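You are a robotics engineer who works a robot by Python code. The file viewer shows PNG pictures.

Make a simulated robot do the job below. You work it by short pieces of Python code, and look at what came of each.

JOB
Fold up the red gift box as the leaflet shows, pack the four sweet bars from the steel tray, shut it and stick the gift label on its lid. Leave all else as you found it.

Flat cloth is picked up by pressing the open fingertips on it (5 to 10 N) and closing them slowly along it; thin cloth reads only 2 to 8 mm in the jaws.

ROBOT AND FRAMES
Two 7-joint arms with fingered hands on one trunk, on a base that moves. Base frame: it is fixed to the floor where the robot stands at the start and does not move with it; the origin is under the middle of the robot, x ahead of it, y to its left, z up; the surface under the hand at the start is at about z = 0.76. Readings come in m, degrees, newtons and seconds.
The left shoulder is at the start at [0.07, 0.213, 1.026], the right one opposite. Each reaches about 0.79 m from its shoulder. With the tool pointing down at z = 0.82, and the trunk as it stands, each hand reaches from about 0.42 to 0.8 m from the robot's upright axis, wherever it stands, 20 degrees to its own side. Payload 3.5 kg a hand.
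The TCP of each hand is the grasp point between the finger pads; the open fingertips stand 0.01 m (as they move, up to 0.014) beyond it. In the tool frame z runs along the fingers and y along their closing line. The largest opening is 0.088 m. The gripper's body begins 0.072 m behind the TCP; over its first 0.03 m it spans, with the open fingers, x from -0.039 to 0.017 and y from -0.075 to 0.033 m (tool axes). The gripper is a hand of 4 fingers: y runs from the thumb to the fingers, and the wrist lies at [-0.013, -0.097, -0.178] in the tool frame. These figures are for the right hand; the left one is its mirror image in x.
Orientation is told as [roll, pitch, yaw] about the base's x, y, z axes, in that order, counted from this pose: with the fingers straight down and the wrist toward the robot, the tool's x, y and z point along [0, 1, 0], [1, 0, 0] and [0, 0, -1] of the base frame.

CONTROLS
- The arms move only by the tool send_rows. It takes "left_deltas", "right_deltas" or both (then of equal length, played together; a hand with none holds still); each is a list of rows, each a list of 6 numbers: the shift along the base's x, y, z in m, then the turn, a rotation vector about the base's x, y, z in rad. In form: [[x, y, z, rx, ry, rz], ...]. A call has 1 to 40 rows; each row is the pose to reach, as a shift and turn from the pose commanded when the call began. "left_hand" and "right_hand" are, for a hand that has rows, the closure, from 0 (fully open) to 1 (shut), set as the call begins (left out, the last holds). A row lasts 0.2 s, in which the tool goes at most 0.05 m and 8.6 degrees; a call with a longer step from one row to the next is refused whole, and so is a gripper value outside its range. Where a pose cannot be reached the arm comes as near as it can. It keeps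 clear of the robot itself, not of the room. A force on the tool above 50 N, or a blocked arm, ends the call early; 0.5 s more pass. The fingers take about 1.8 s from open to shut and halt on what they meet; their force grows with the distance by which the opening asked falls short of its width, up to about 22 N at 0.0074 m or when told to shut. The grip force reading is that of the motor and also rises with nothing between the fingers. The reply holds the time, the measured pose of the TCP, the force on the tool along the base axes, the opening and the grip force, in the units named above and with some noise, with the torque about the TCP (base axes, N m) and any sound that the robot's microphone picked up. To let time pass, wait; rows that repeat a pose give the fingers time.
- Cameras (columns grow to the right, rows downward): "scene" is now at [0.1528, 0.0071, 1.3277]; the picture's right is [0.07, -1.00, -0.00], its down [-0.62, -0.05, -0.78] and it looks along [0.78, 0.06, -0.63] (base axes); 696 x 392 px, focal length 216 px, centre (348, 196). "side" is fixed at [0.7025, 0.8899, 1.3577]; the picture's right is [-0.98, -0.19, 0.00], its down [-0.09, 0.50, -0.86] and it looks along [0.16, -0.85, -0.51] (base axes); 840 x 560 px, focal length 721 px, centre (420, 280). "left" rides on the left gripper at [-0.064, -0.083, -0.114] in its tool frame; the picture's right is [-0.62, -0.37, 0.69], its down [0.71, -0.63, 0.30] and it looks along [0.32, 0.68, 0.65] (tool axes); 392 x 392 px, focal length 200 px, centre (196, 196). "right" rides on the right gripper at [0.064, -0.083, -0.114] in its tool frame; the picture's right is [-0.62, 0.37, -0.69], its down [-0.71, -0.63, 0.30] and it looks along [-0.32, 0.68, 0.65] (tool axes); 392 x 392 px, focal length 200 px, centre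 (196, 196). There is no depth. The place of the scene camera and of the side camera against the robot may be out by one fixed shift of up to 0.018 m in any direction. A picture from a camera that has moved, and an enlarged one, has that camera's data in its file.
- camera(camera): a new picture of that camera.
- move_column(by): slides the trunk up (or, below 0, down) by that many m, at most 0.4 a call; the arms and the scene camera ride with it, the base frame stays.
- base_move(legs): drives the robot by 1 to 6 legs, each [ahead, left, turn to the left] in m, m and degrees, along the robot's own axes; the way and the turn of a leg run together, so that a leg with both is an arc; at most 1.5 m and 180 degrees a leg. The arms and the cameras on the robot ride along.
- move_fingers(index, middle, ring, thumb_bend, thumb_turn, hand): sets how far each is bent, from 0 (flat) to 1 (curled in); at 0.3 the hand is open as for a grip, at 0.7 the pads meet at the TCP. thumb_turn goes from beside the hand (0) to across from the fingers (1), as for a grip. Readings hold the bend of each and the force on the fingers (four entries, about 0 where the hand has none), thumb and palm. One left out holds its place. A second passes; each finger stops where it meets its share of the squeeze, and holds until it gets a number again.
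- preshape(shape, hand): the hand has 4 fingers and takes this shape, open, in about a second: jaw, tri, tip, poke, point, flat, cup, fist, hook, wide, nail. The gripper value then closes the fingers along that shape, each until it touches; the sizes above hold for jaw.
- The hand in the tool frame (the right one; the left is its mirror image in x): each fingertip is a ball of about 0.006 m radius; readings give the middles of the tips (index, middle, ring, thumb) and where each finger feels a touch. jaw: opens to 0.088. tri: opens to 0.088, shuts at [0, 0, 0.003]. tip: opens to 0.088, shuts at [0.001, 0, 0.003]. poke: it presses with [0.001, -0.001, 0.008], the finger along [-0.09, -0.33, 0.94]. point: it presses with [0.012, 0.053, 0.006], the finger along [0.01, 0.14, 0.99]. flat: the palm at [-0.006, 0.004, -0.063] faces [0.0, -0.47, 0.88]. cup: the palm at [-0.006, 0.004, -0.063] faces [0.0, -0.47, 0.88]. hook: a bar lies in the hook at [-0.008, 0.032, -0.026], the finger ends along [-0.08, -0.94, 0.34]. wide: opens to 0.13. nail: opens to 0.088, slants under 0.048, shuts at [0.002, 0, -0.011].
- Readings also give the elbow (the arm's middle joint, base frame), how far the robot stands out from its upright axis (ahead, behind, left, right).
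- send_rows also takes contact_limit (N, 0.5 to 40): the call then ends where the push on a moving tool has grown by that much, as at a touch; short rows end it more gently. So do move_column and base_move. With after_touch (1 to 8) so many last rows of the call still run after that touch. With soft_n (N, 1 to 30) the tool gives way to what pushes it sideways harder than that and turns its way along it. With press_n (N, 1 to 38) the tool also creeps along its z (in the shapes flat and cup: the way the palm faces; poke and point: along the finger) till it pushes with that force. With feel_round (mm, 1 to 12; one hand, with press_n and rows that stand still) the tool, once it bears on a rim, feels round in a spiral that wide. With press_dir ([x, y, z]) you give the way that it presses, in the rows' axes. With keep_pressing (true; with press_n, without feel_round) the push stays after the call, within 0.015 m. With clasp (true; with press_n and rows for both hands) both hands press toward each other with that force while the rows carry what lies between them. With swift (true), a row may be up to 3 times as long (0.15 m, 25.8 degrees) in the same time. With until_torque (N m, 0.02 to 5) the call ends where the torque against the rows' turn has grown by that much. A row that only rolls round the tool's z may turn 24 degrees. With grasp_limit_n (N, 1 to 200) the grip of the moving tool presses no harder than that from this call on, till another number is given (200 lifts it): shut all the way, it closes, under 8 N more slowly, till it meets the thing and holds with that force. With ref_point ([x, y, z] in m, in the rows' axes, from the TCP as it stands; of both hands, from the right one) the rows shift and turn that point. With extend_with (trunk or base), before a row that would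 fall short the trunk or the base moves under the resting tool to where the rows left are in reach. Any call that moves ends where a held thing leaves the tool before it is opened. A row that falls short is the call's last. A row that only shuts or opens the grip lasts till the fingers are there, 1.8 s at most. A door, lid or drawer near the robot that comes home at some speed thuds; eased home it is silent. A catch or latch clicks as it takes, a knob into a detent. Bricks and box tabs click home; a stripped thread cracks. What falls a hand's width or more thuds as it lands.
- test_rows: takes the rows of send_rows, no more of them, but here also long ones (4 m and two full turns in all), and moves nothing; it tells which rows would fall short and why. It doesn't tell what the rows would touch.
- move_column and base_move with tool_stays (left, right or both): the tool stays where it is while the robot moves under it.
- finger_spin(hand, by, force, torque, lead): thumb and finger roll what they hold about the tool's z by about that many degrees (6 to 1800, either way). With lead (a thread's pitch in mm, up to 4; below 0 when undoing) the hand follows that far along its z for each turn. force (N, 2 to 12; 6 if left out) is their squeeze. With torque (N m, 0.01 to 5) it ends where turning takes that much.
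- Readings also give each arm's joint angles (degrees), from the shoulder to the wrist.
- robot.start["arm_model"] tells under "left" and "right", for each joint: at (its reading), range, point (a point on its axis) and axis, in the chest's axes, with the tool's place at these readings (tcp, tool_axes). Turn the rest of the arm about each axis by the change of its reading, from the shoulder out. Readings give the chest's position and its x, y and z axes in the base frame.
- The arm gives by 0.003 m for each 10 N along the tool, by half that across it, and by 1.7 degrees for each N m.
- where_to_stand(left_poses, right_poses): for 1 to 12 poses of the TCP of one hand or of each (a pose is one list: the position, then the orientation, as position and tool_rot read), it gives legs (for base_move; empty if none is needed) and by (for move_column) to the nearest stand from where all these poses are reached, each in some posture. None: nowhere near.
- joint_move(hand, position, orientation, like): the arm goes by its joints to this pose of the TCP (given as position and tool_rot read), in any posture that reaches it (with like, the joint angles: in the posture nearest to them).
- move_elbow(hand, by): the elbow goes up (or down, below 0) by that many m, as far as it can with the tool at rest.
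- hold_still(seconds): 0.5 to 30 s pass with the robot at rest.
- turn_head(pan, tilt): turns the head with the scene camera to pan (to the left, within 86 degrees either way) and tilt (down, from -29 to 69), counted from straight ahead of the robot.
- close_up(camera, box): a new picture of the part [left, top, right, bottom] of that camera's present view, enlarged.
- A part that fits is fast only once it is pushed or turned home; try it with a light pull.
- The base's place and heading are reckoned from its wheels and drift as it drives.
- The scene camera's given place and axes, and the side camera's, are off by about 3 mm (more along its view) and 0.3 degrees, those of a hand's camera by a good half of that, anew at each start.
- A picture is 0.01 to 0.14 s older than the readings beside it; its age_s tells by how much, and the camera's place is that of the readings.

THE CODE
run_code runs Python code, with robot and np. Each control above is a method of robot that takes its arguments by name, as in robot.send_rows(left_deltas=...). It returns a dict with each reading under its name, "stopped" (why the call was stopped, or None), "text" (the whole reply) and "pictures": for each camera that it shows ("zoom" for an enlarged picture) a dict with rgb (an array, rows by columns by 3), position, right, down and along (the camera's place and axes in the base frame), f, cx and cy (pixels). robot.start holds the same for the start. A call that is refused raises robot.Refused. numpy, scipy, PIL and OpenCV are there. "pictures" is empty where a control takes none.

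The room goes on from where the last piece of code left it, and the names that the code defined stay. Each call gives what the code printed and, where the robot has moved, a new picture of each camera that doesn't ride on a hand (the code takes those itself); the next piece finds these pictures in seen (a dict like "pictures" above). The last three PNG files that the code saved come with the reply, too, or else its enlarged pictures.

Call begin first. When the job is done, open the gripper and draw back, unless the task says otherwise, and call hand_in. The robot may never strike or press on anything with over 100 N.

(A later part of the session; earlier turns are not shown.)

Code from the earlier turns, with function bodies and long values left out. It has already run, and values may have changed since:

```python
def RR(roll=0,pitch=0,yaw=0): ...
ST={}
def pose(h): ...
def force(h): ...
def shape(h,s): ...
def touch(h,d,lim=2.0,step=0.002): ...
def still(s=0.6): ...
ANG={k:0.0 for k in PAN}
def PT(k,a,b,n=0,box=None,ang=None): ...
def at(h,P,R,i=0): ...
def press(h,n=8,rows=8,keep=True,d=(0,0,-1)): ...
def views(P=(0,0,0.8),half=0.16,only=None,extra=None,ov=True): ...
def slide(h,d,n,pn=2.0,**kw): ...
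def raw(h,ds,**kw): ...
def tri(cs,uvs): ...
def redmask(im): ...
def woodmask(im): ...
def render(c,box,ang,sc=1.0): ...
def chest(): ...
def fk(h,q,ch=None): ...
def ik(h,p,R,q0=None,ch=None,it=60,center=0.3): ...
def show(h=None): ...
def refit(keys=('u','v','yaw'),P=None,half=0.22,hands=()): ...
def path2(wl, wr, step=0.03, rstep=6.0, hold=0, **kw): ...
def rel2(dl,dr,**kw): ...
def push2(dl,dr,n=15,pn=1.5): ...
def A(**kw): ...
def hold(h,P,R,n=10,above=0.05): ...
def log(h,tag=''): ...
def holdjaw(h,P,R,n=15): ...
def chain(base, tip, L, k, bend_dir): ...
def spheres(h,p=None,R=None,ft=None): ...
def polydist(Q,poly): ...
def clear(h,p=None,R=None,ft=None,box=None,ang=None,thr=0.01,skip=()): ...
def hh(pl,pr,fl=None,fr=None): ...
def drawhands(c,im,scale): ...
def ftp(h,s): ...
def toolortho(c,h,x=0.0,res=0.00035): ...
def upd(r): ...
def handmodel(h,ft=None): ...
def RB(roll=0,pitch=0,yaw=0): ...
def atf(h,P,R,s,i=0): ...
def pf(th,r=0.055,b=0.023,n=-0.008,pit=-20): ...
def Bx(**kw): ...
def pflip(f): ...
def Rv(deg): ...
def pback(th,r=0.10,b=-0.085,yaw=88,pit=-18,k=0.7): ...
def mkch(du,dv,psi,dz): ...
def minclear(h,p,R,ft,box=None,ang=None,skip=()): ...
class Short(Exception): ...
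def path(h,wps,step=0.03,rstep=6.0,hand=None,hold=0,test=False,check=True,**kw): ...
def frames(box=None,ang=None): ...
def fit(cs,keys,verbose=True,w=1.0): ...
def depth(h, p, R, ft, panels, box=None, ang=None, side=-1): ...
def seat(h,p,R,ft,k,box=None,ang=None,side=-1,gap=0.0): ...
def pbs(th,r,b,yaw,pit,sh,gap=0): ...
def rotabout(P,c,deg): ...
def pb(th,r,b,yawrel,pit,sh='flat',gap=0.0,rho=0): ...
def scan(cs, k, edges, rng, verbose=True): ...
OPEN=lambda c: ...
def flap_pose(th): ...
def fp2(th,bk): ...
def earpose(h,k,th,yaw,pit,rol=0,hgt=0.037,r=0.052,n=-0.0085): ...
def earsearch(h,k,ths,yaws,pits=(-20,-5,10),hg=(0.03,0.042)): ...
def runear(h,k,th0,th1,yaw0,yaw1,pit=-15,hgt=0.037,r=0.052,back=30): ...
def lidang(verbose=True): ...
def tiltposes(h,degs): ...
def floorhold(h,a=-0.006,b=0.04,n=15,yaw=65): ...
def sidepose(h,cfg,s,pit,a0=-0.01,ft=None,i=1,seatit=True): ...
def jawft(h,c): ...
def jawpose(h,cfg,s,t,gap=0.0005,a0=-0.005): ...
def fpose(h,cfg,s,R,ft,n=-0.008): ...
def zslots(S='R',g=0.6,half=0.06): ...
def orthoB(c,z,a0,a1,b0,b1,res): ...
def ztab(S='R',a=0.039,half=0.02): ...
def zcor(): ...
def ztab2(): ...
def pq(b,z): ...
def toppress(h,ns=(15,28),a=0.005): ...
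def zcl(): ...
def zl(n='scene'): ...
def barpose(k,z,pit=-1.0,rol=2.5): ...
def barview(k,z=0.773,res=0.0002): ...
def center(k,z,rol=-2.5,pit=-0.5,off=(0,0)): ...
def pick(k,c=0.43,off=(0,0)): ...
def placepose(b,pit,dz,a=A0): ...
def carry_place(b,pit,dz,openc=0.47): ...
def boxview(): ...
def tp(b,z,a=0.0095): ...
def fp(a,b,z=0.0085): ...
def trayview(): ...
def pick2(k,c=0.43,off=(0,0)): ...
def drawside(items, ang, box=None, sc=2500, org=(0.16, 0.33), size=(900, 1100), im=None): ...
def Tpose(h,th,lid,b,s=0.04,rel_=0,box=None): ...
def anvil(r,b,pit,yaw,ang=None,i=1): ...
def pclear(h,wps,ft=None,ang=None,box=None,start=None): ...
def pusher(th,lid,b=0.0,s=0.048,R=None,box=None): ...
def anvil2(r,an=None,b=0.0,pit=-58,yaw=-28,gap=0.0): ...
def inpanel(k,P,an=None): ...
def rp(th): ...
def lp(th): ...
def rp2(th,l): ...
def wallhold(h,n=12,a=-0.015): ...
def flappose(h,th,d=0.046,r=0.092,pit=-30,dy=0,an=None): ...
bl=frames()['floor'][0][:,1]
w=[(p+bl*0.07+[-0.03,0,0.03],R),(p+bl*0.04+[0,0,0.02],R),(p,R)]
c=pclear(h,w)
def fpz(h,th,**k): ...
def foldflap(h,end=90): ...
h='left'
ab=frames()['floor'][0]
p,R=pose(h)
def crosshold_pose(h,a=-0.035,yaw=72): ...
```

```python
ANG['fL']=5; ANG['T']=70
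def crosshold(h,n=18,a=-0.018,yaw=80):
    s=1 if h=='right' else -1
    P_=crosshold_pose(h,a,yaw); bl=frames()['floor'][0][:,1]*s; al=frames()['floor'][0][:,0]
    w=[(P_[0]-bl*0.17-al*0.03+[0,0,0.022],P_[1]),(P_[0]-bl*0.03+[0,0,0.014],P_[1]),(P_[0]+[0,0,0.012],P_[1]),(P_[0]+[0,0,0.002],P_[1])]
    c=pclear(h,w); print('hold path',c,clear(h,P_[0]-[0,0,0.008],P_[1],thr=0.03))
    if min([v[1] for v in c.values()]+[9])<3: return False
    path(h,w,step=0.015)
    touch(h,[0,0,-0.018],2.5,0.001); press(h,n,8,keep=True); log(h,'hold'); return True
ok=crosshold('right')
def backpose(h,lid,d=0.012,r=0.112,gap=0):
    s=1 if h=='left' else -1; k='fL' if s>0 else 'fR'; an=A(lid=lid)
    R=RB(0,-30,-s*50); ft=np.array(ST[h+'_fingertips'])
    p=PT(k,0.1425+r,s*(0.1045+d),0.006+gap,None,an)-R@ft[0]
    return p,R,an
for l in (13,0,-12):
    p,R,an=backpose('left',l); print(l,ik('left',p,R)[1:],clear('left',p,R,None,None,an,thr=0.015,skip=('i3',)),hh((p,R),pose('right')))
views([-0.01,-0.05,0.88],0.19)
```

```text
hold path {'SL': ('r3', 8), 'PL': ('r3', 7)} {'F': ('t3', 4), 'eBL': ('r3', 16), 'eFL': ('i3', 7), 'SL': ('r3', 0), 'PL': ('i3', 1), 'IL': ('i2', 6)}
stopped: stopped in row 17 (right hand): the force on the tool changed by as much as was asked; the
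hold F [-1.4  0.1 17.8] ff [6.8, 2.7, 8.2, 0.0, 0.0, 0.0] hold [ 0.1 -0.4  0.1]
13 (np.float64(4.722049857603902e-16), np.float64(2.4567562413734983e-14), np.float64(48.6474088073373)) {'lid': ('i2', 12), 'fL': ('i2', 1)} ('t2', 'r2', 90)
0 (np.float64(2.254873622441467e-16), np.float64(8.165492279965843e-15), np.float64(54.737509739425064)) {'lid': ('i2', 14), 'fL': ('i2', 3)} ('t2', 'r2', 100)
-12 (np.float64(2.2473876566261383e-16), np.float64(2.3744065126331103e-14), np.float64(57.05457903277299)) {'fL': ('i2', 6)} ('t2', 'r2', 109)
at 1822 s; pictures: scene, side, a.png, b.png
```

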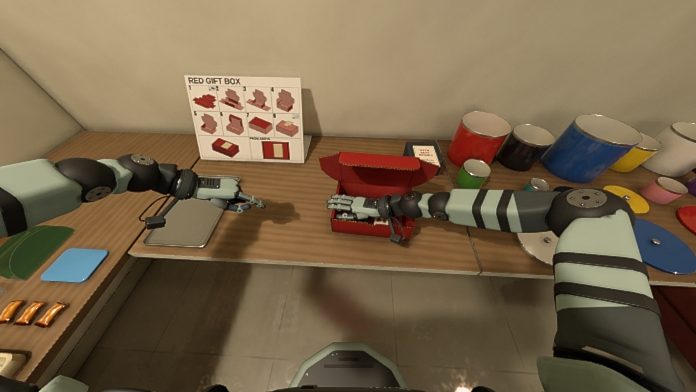

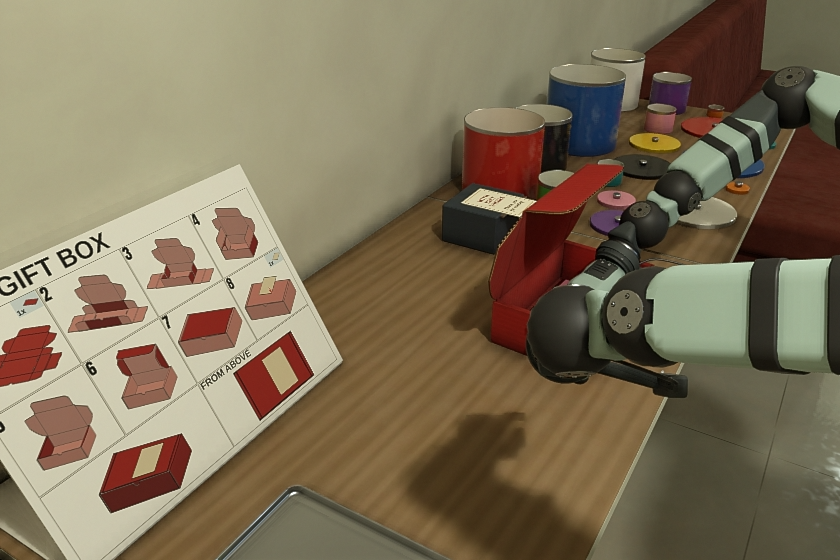

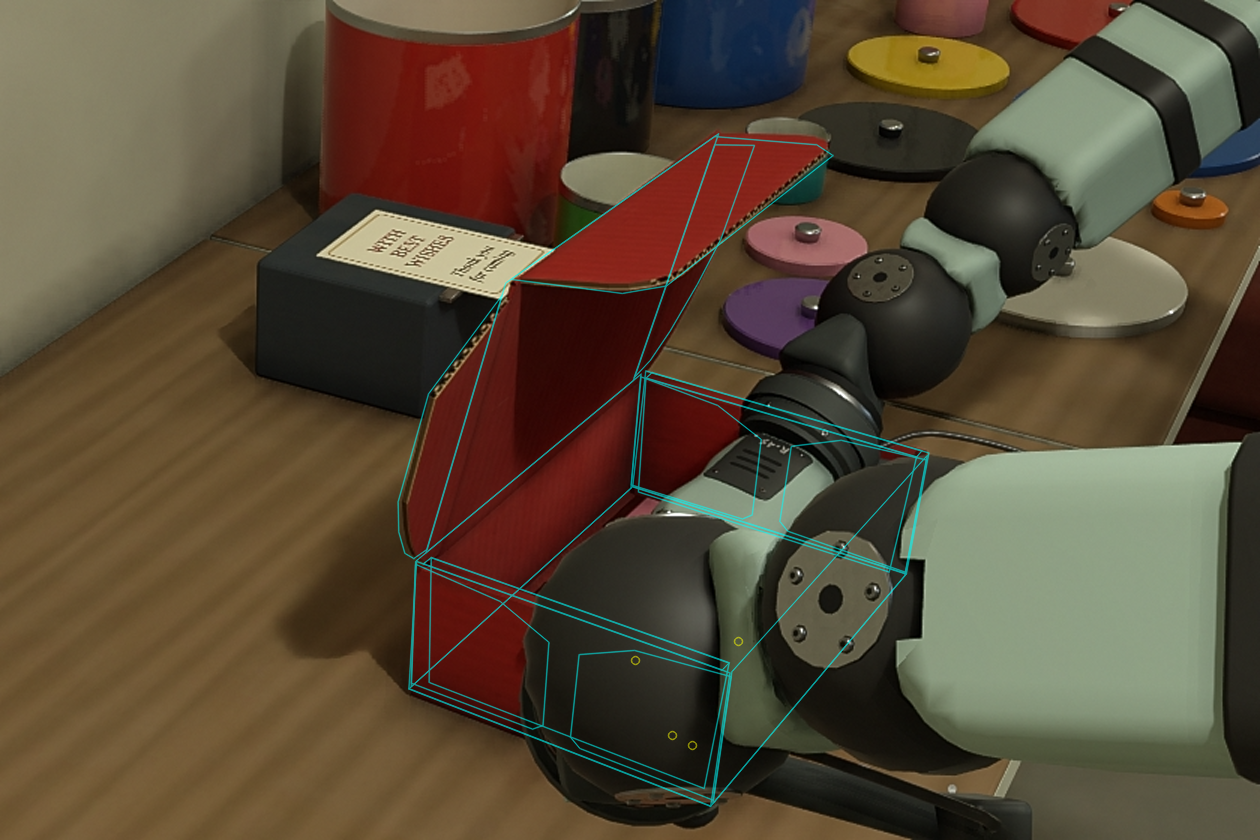

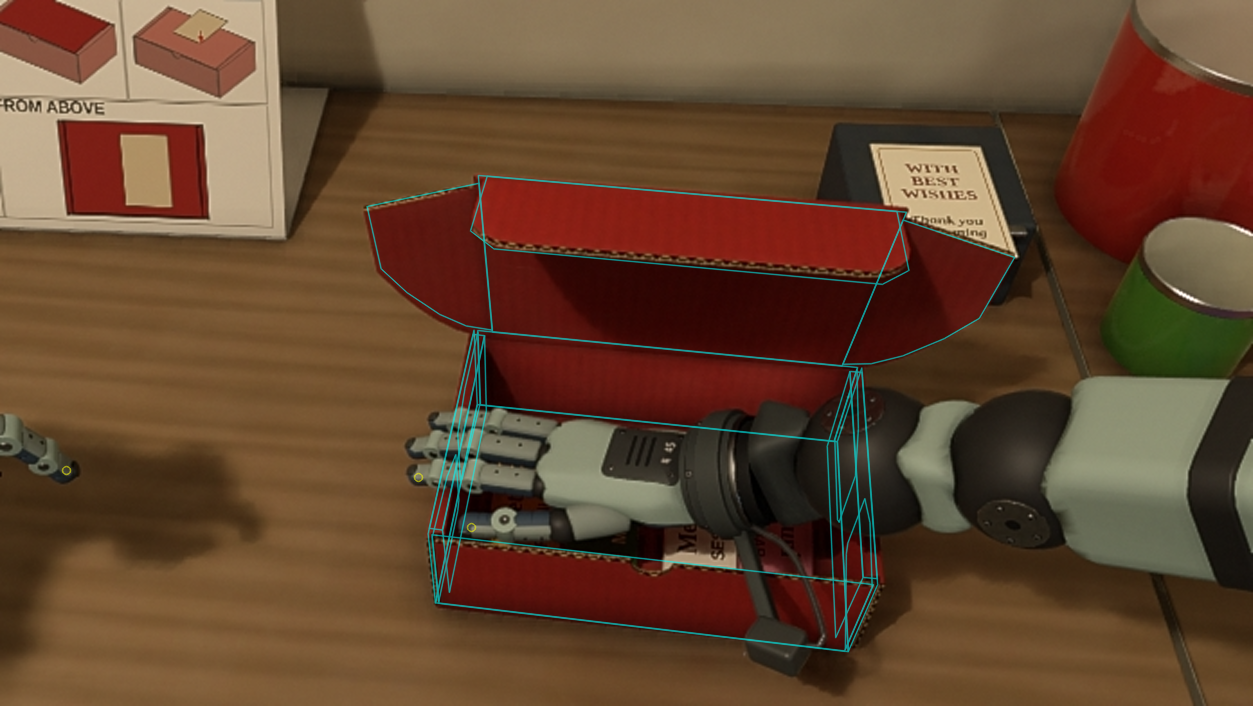

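```python
h='left'
def pushback(h,to=-13):
    L=ANG['lid']; s=1 if h=='left' else -1; bl=frames()['floor'][0][:,1]*s
    p,R,_=backpose(h,L,gap=0.018)
    w=[(p+bl*0.05+[-0.02,0,0],R),(p,R)]; c=pclear(h,w); print(c)
    if min([v[1] for v in c.values()]+[9])<3: return
    path(h,w,step=0.02)
    for l in (L-6,L-13,(L-13+to)/2,to):
        path(h,[backpose(h,l)[:2]],step=0.005,hold=2); print(round(l),force(h).round(1),ST[h+'_finger forces'][0])
    path(h,[backpose(h,to+10)[:2],backpose(h,to+24)[:2]],step=0.006)
    p,R=pose(h); path(h,[(p+bl*0.08,R)],step=0.02)
pushback('left')
ANG['lid']=0
refit(('u','v','yaw','lid','fL'),[-0.02,-0.04,0.88],0.22)
for pit,dy,r,d in ((-45,-20,0.045,0.04),(-45,-12,0.045,0.04),(-50,-15,0.035,0.033),(-35,-15,0.04,0.038)):
    q=None
    for th,l in ((-8,0),(15,10),(40,10),(95,0)):
        p,R,an=flappose('left',th,r=r,d=d,pit=pit,dy=dy,an=A(lid=l)); q,e,er,m=ik('left',p,R,q)
        print(pit,dy,th,round(e,4),round(m),depth('left',p,R,None,['fL'],None,an),clear('left',p,R,None,None,an,thr=0.015,skip=('i3','i2')),hh((p,R),pose('right'))[2])
views([-0.01,-0.05,0.88],0.19)
```

```text
{}
7 [ 0.2 -0.6 -0.7] 0.7
0 [-2.7  0.5  0.4] 0.7
-6 [-1.8  0.2  0.7] 1.4
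-13 [-1.8 -0.4  1.4] 1.1
fit {'u': -0.034, 'v': -0.0691, 'yaw': -6.8, 'lid': -7.6, 'fL': 6.5} 10128
-45 -20 -8 0.0 23 {'fL': (0.0, 'i2', 0.204, 0.164)} {'fL': ('i1', 0)} 95
-45 -20 15 0.0 45 {'fL': (0.0, 'i3', 0.187, 0.144)} {'fL': ('i1', 4)} 70
-45 -20 40 0.0 47 {'fL': (0.0, 'i3', 0.187, 0.144)} {'fL': ('i1', 12)} 54
-45 -20 95 0.0 46 {'fL': (-0.0, 'i3', 0.188, 0.144)} {} 35
-45 -12 -8 0.0199 17 {'fL': (0.0, 'i2', 0.205, 0.165)} {'fL': ('i1', 1)} 97
-45 -12 15 0.0 24 {'fL': (0.0, 'i3', 0.187, 0.144)} {'fL': ('i1', 7)} 70
-45 -12 40 0.0 36 {'fL': (0.0, 'i3', 0.187, 0.144)} {} 54
-45 -12 95 0.0 47 {'fL': (0.0, 'i3', 0.188, 0.144)} {} 38
-50 -15 -8 0.0159 17 {'fL': (-0.0, 'i2', 0.193, 0.159)} {'fL': ('i1', 0)} 88
-50 -15 15 0.0 25 {'fL': (-0.0, 'i3', 0.177, 0.138)} {'fL': ('i1', 4)} 67
-50 -15 40 0.0 34 {'fL': (0.0, 'i3', 0.177, 0.137)} {'fL': ('i1', 15)} 53
-50 -15 95 0.0 44 {'fL': (0.0, 'i3', 0.177, 0.138)} {} 33
-35 -15 -8 0.0032 13 {'fL': (0.0, 'i1', 0.208, 0.165)} {'fL': ('i1', 0)} 97
-35 -15 15 0.0 40 {'fL': (-0.0, 'i3', 0.183, 0.142)} {'fL': ('i1', 4)} 69
-35 -15 40 0.0 48 {'fL': (0.0, 'i3', 0.182, 0.142)} {'fL': ('i1', 13)} 53
-35 -15 95 0.0 51 {'fL': (0.0, 'i3', 0.182, 0.142)} {} 37
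at 1836 s; pictures: scene, side, a.png, b.png
```

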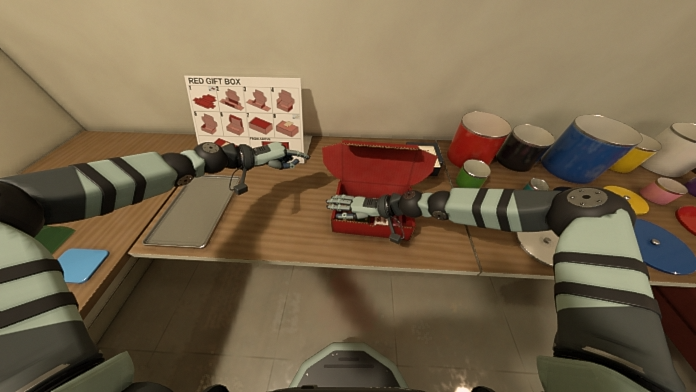

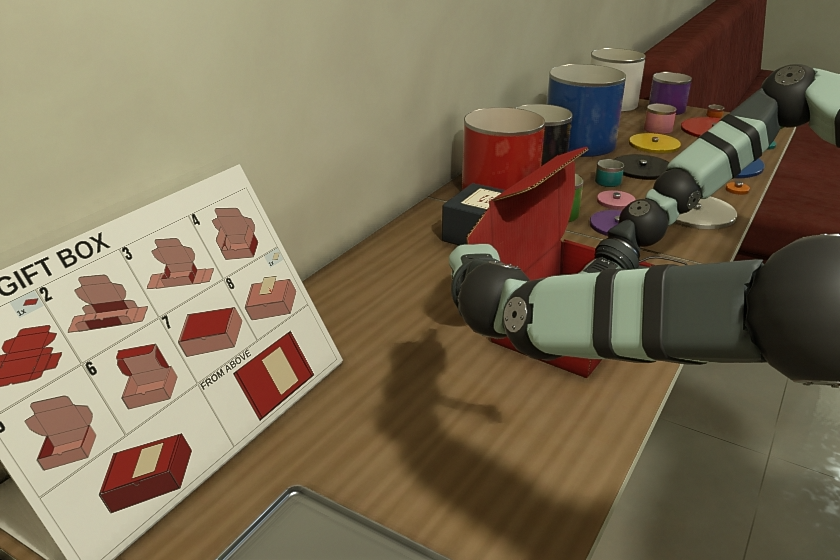

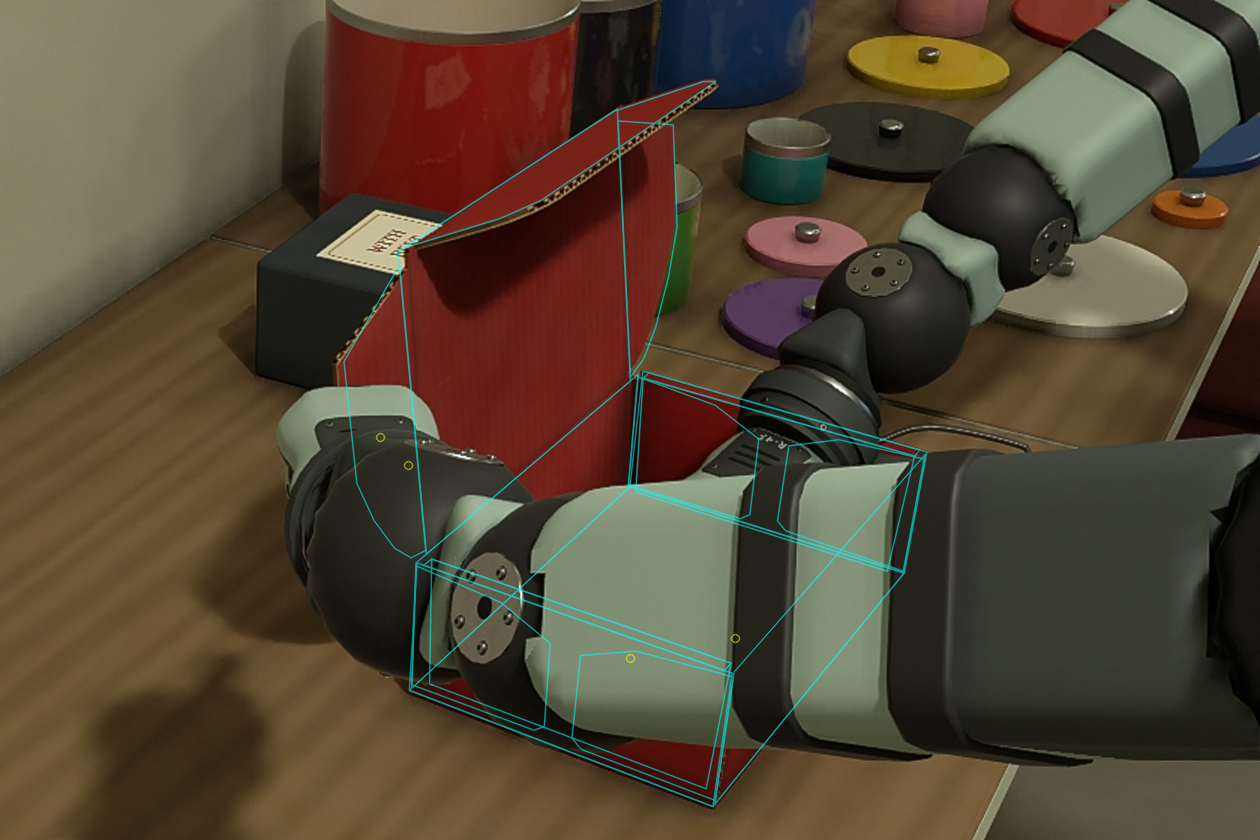

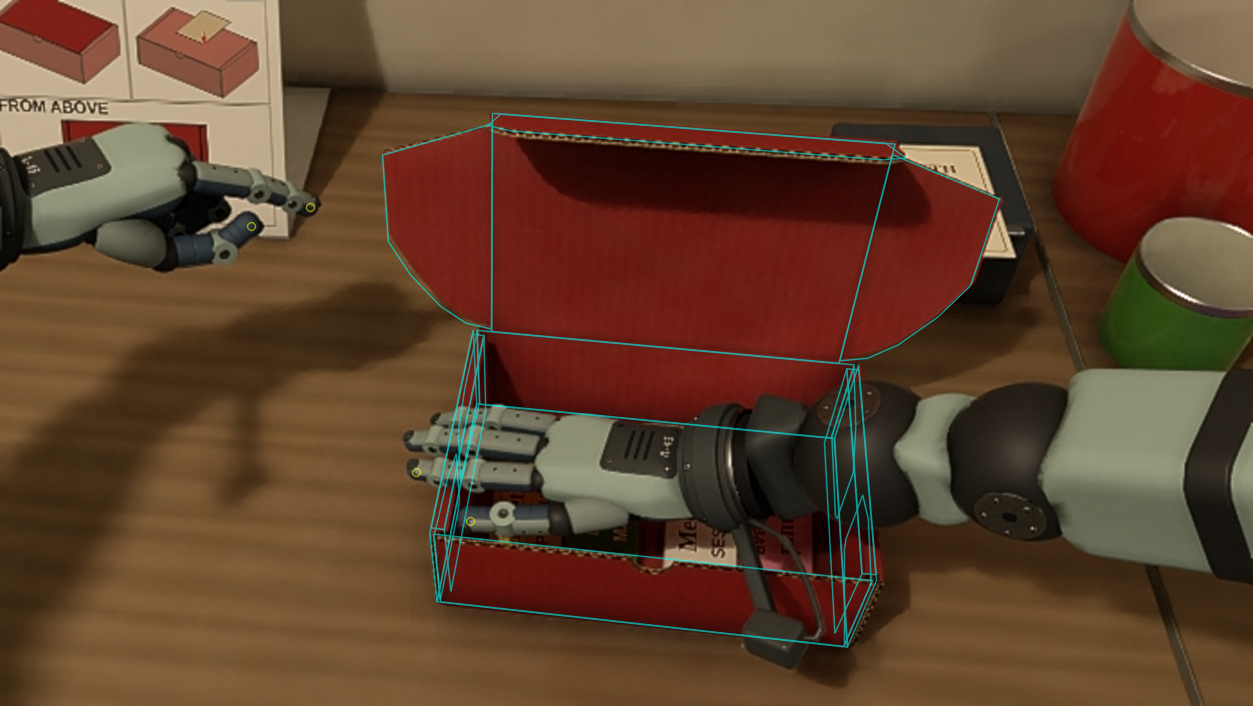

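```python
ANG['fL']=3
def fpl(h,th,l,**k):
    kw=dict(d=0.037,r=0.040,pit=-45,dy=-22); kw.update(k); return flappose(h,th,an=A(lid=l),**kw)[:2]
def lowstart(h):
    s=1 if h=='left' else -1; bl=frames()['floor'][0][:,1]*s
    p,R=fpl(h,-7,ANG['lid'])
    w=[(p+bl*0.06+[-0.025,0,0.02],R),(p+bl*0.035+[-0.003,0,0.0],R),(p,R)]
    c=pclear(h,w); print(c,ik(h,p,R)[1:])
    if min([v[1] for v in c.values()]+[9])<2: return False
    path(h,w,step=0.02); return True
def lowsweep(h,seq):
    o='right' if h=='left' else 'left'
    for th,l in seq:
        path(h,[fpl(h,th,l)],step=0.003,hold=2); print(th,l,force(h).round(1),ST[h+'_finger forces'][0],ST[h+'_finger forces'][4],force(o).round(1))
if lowstart('left'):
    lowsweep('left',[(8,-2),(16,4),(26,8),(36,9),(46,9)])
    ANG['fL']=40; ANG['lid']=8
    refit(('lid','fL'),[-0.02,-0.04,0.88],0.22)
views([-0.01,-0.0,0.88],0.19)
```

```text
{'fL': ('i1', 9)} (np.float64(3.521787733787174e-16), np.float64(3.804338966932137e-14), np.float64(20.77927950263069))
8 -2 [ 0.7  0.1 -0.2] 0.5 0.0 [-0.4  4.5 18.2]
16 4 [1.2 0.4 0.5] 1.3 0.0 [ 0.3  3.6 17.5]
26 8 [ 2.7  0.2 -0.2] 2.5 0.0 [-1.1  4.2 18.3]
36 9 [ 2.8  2.1 -1. ] 3.3 0.0 [ 0.2  3.2 17.7]
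46 9 [3.5 2.3 0.5] 3.4 0.0 [-0.3  3.8 18.2]
fit {'lid': 7.9, 'fL': 44.5} 11786
at 1849 s; pictures: scene, side, a.png, b.png
```

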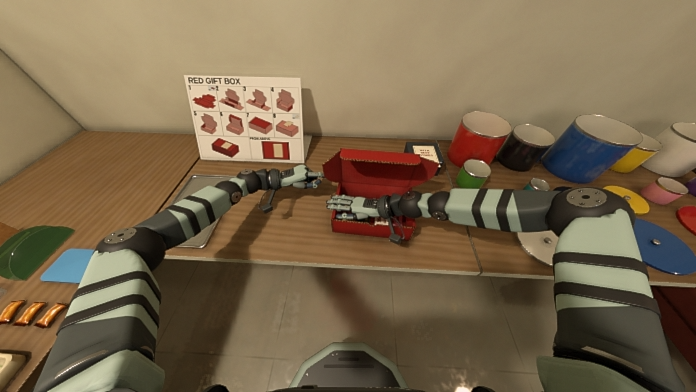

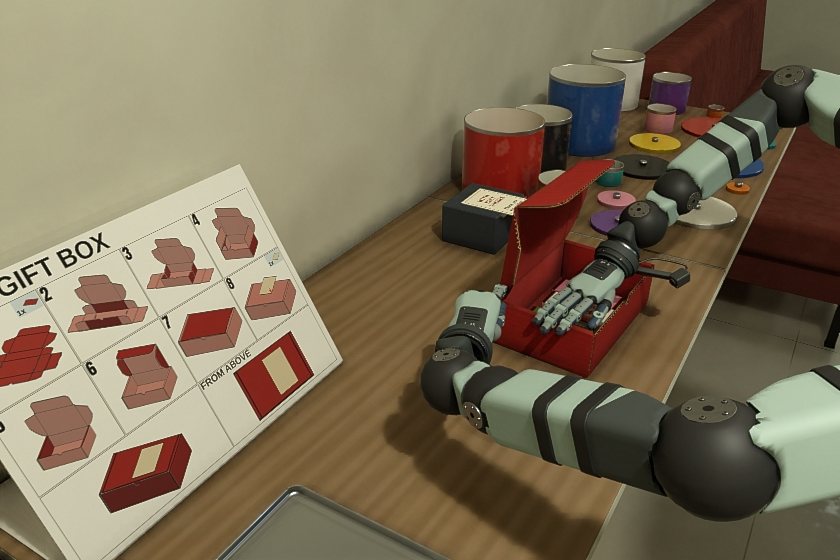

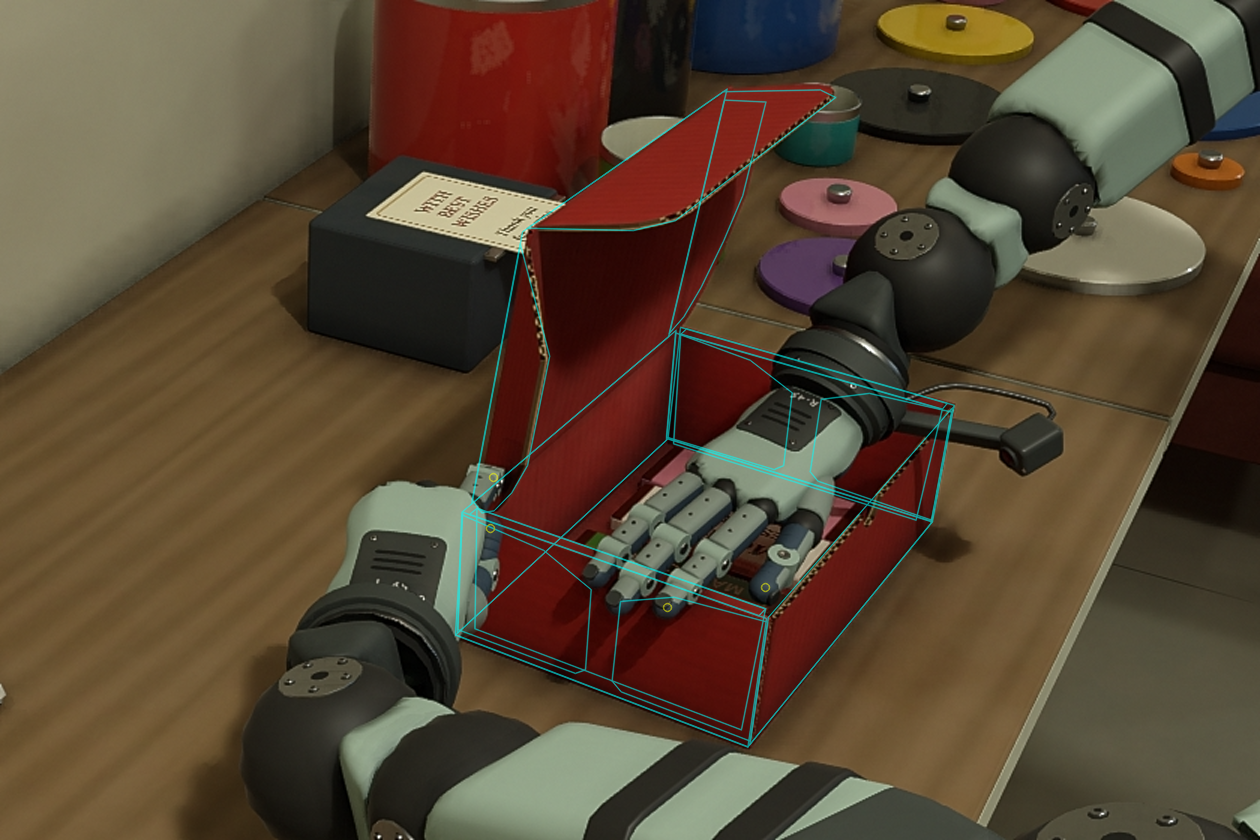

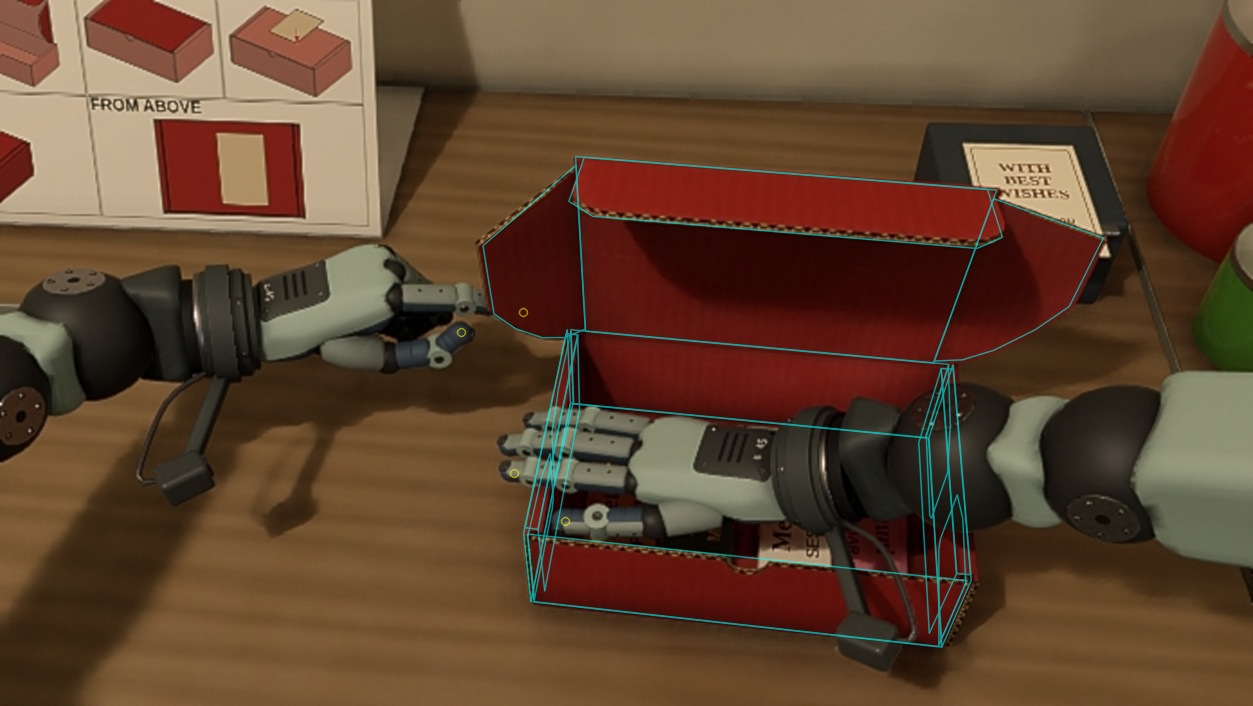

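```python
lowsweep('left',[(58,7),(70,5),(82,3),(92,2),(100,1)])
ANG['fL']=97; ANG['lid']=2
refit(('lid','fL'),[-0.02,-0.04,0.88],0.22)
views([-0.01,-0.0,0.88],0.19)
```

```text
58 7 [2.1 2.  1.6] 3.3 0.0 [ 0.3  4.6 20.3]
70 5 [1.2 2.7 0.3] 3.0 0.0 [-0.3  1.5 18.1]
82 3 [ 1.8  2.8 -0.7] 3.2 0.1 [-1.2  0.8 17.3]
92 2 [1.3 1.9 1. ] 2.6 0.0 [-1.8  1.2 17.9]
100 1 [-0.3  2.4  1.1] 2.1 0.0 [-1.2  2.5 16.8]
fit {'lid': 5.0, 'fL': 97.0} 12048
at 1856 s; pictures: scene, side, a.png, b.png
```

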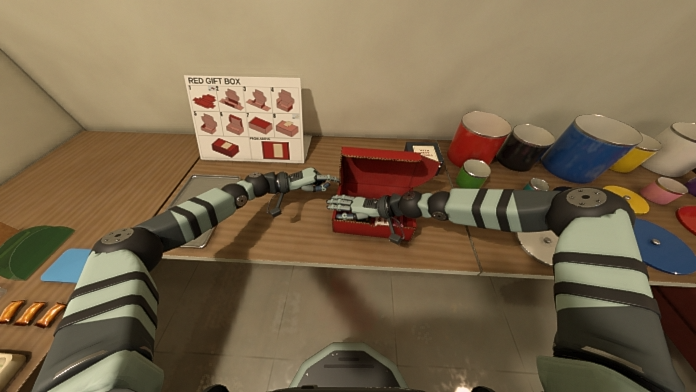

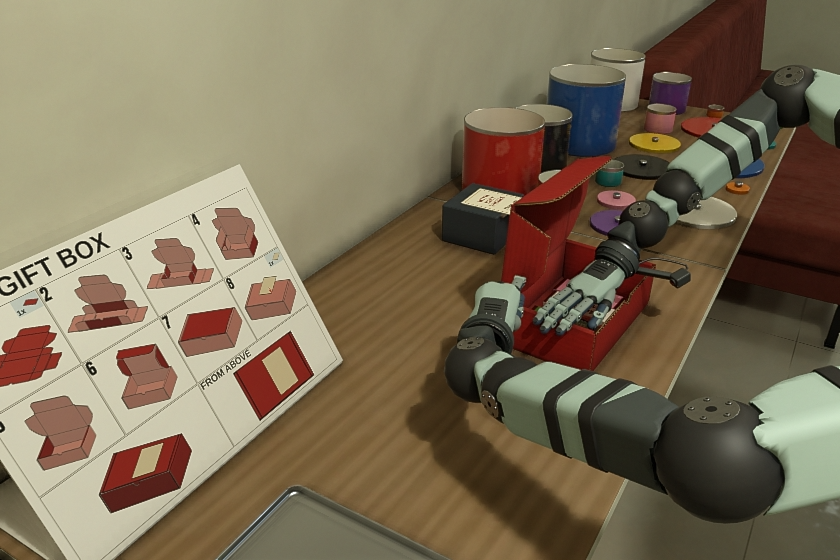

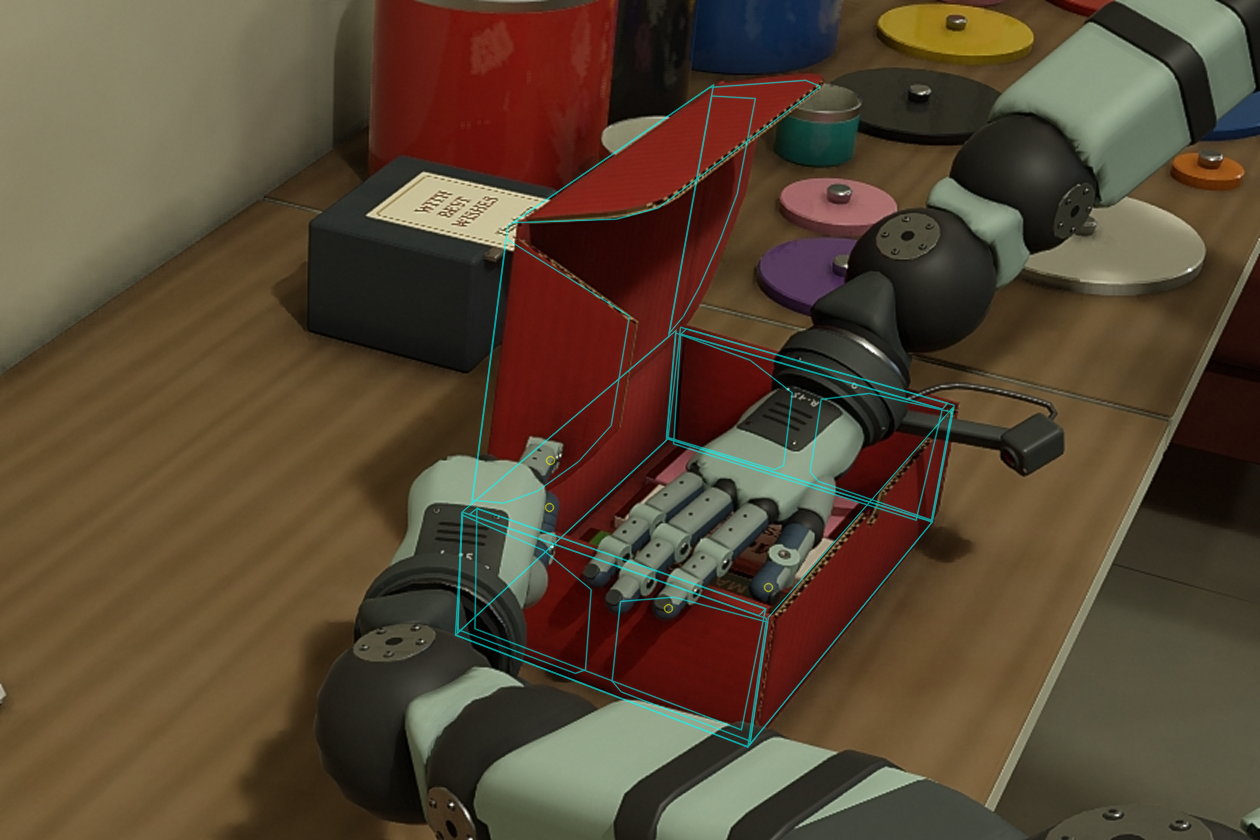

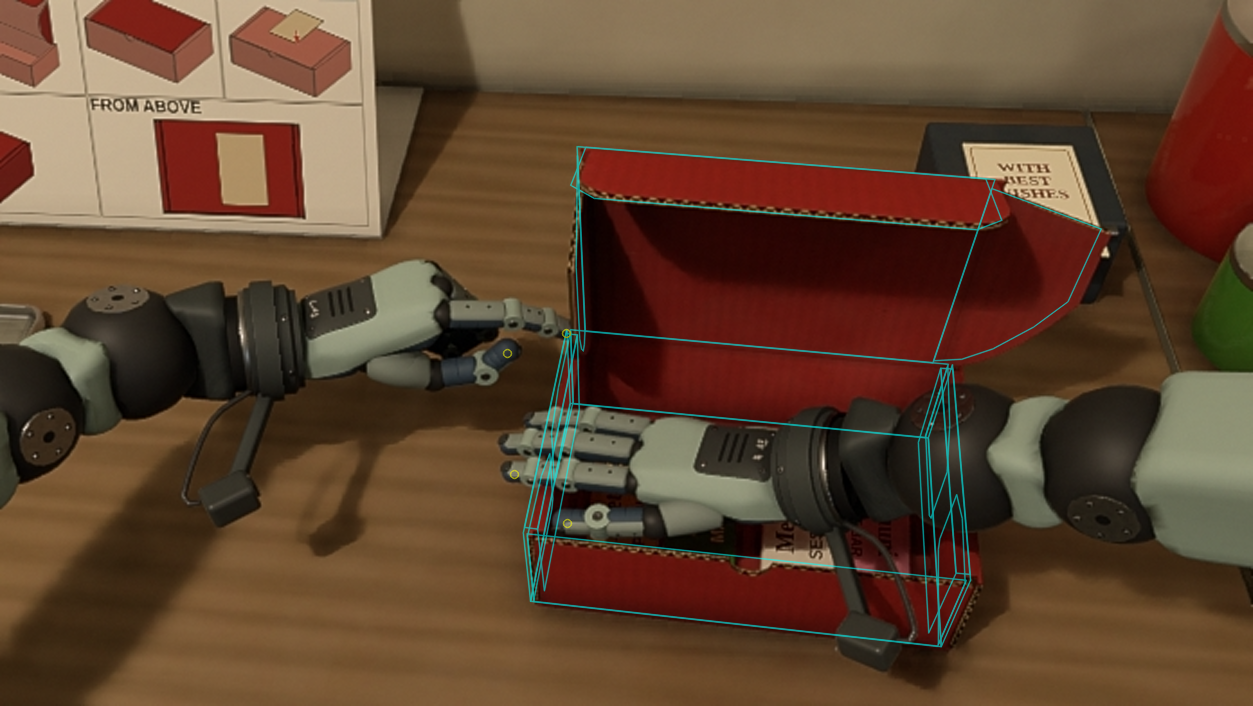

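```python
lowsweep('left',[(104,1),(92,1),(80,1),(68,1),(56,1)])
bl=frames()['floor'][0][:,1]; al=frames()['floor'][0][:,0]
p,R=pose('left'); path('left',[(p+bl*0.06,R),([-0.12,0.27,0.90],RR(0,-15,-70))],step=0.02)
def uncross(h):
    s=1 if h=='right' else -1
    raw(h,[[0,0,0.003*i] for i in range(1,9)])
    p,R=pose(h); w=[(p-s*bl*0.17-al*0.03+[0,0,0.008],R),(p-s*bl*0.3-al*0.04+[0,0,0.04],R)]; print(pclear(h,w)); path(h,w,step=0.02)
ANG['fL']=68
uncross('right')
shape('left','flat'); shape('right','point'); still(1.0)
refit(('u','v','yaw','lid','fL','fR'),[-0.02,-0.04,0.88],0.22)
views([-0.01,-0.06,0.88],0.19)
```

```text
104 1 [ 0.5  3.4 -1. ] 2.6 0.0 [-0.6  1.9 18.1]
92 1 [-0.2  1.5  0.5] 1.5 0.0 [ 0.6  3.1 15.7]
80 1 [0.5 0.3 0.6] 0.4 0.1 [ 1.7  5.6 18.8]
68 1 [ 0.7  0.7 -1. ] 0.0 0.0 [ 0.   2.9 16.5]
56 1 [-0.2 -0.1 -0.4] 0.1 0.1 [-0.1  4.2 17.1]
{'F': ('t3', 5), 'eFL': ('i3', 1), 'SL': ('m3', -2), 'PL': ('i3', -6), 'IL': ('i3', -5), 'SR': ('t1', 9), 'PR': ('t1', 8), 'IR': ('t1', 9), 'eFR': ('t1', 12)}
fit {'u': -0.0358, 'v': -0.0752, 'yaw': -6.0, 'lid': 0.8, 'fL': 71.6, 'fR': 8.4} 12671
at 1877 s; pictures: scene, side, a.png, b.png
```

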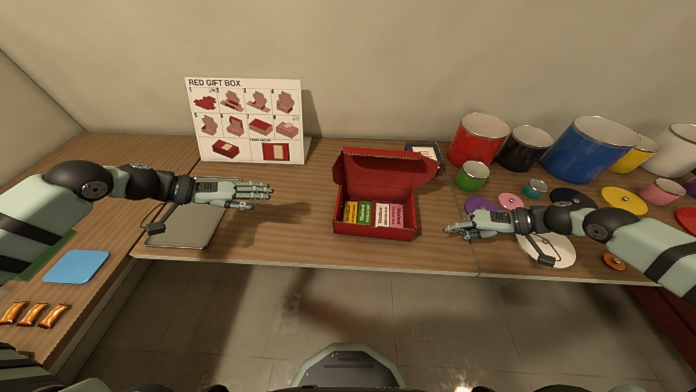

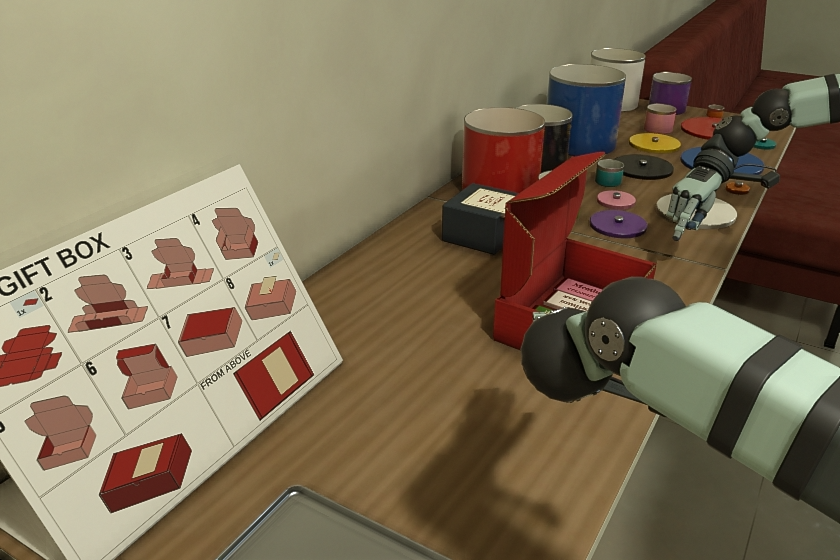

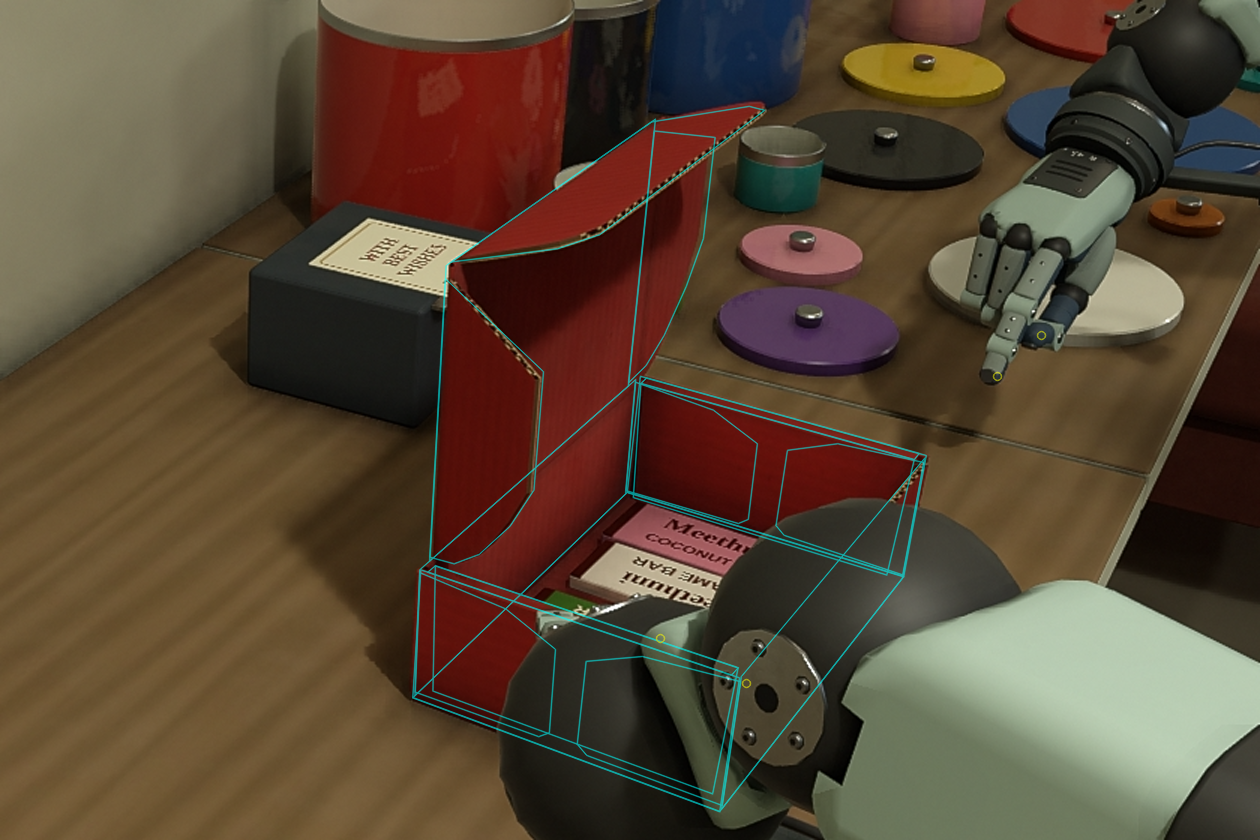

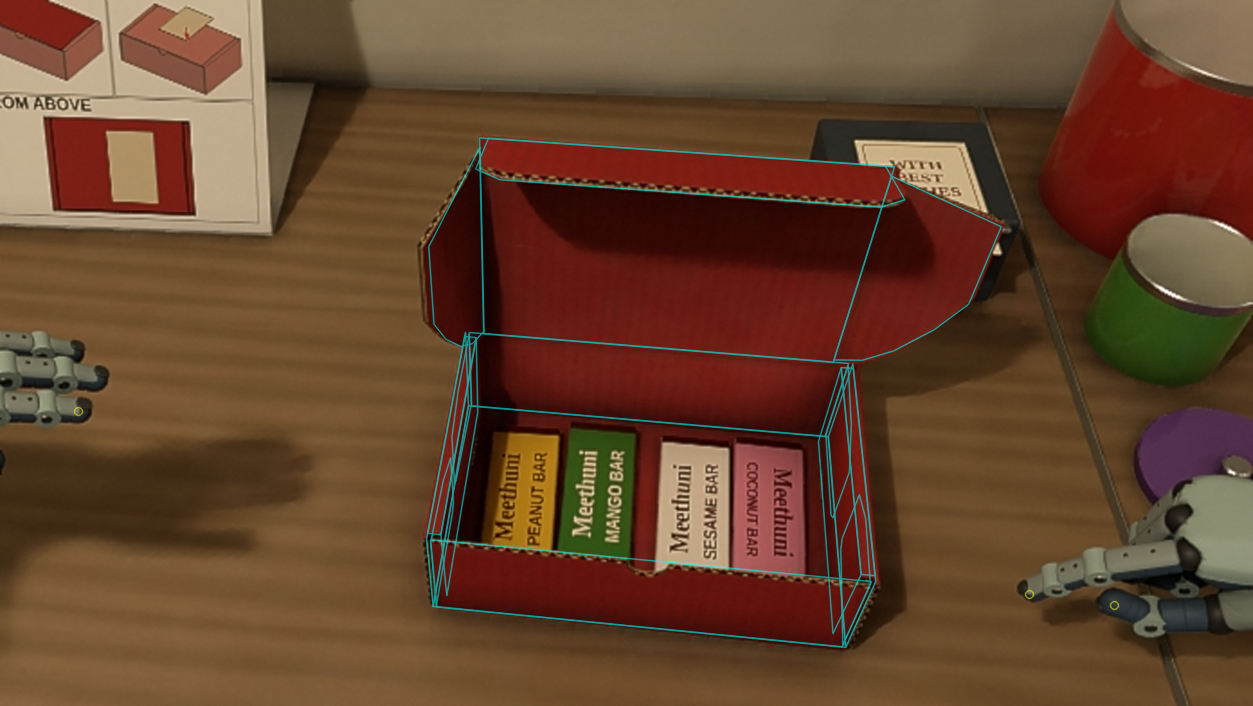

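```python
ANG['fR']=2; ANG['fL']=69
def uncross(h):
    s=1 if h=='right' else -1; bl=frames()['floor'][0][:,1]; al=frames()['floor'][0][:,0]
    raw(h,[[0,0,0.003*i] for i in range(1,13)])
    p,R=pose(h); w=[(p-s*bl*0.17-al*0.03+[0,0,0.004],R),(p-s*bl*0.3-al*0.04+[0,0,0.03],R)]; print(pclear(h,w)); path(h,w,step=0.02)
if crosshold('left') and lowstart('right'):
    lowsweep('right',[(8,2),(16,6),(26,9),(36,10),(46,10)])
    ANG['fR']=42; ANG['lid']=9
    refit(('lid','fR'),[-0.02,-0.04,0.88],0.22)
views([-0.01,-0.1,0.88],0.19)
```

```text
hold path {'SR': ('r3', 7), 'PR': ('r3', 7)} {'F': ('t3', 3), 'eBR': ('r3', 17), 'eFR': ('i3', 6), 'SR': ('r3', -1), 'PR': ('r3', -1), 'IR': ('i2', 5)}
stopped: stopped in row 17 (left hand): the force on the tool changed by as much as was asked; the 
hold F [-1.2 -0.7 17.7] ff [5.6, 4.8, 7.1, 0.0, 0.0, 0.0] hold [-0.  -0.2  0.4]
{'fR': ('i1', 8)} (np.float64(2.364320550091284e-16), np.float64(2.2053855737263086e-14), np.float64(46.062214606787066))
8 2 [-0.7  0.2  0.5] 0.2 0.0 [ 0.5 -3.4 19.1]
16 6 [ 1.8 -0.7  0.2] 1.5 0.0 [-0.2 -4.1 18. ]
26 9 [ 2.7 -0.8 -0.6] 2.5 0.0 [ 0.2 -5.1 17.9]
36 10 [ 2.6 -2.5  0.3] 3.0 0.0 [ 0.7 -3.6 17.1]
46 10 [ 4.2 -1.3  0.4] 4.4 0.0 [-0.1 -3.3 18.2]
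fit {'lid': 16.1, 'fR': 41.9} 13589
at 1903 s; pictures: scene, side, a.png, b.png
```

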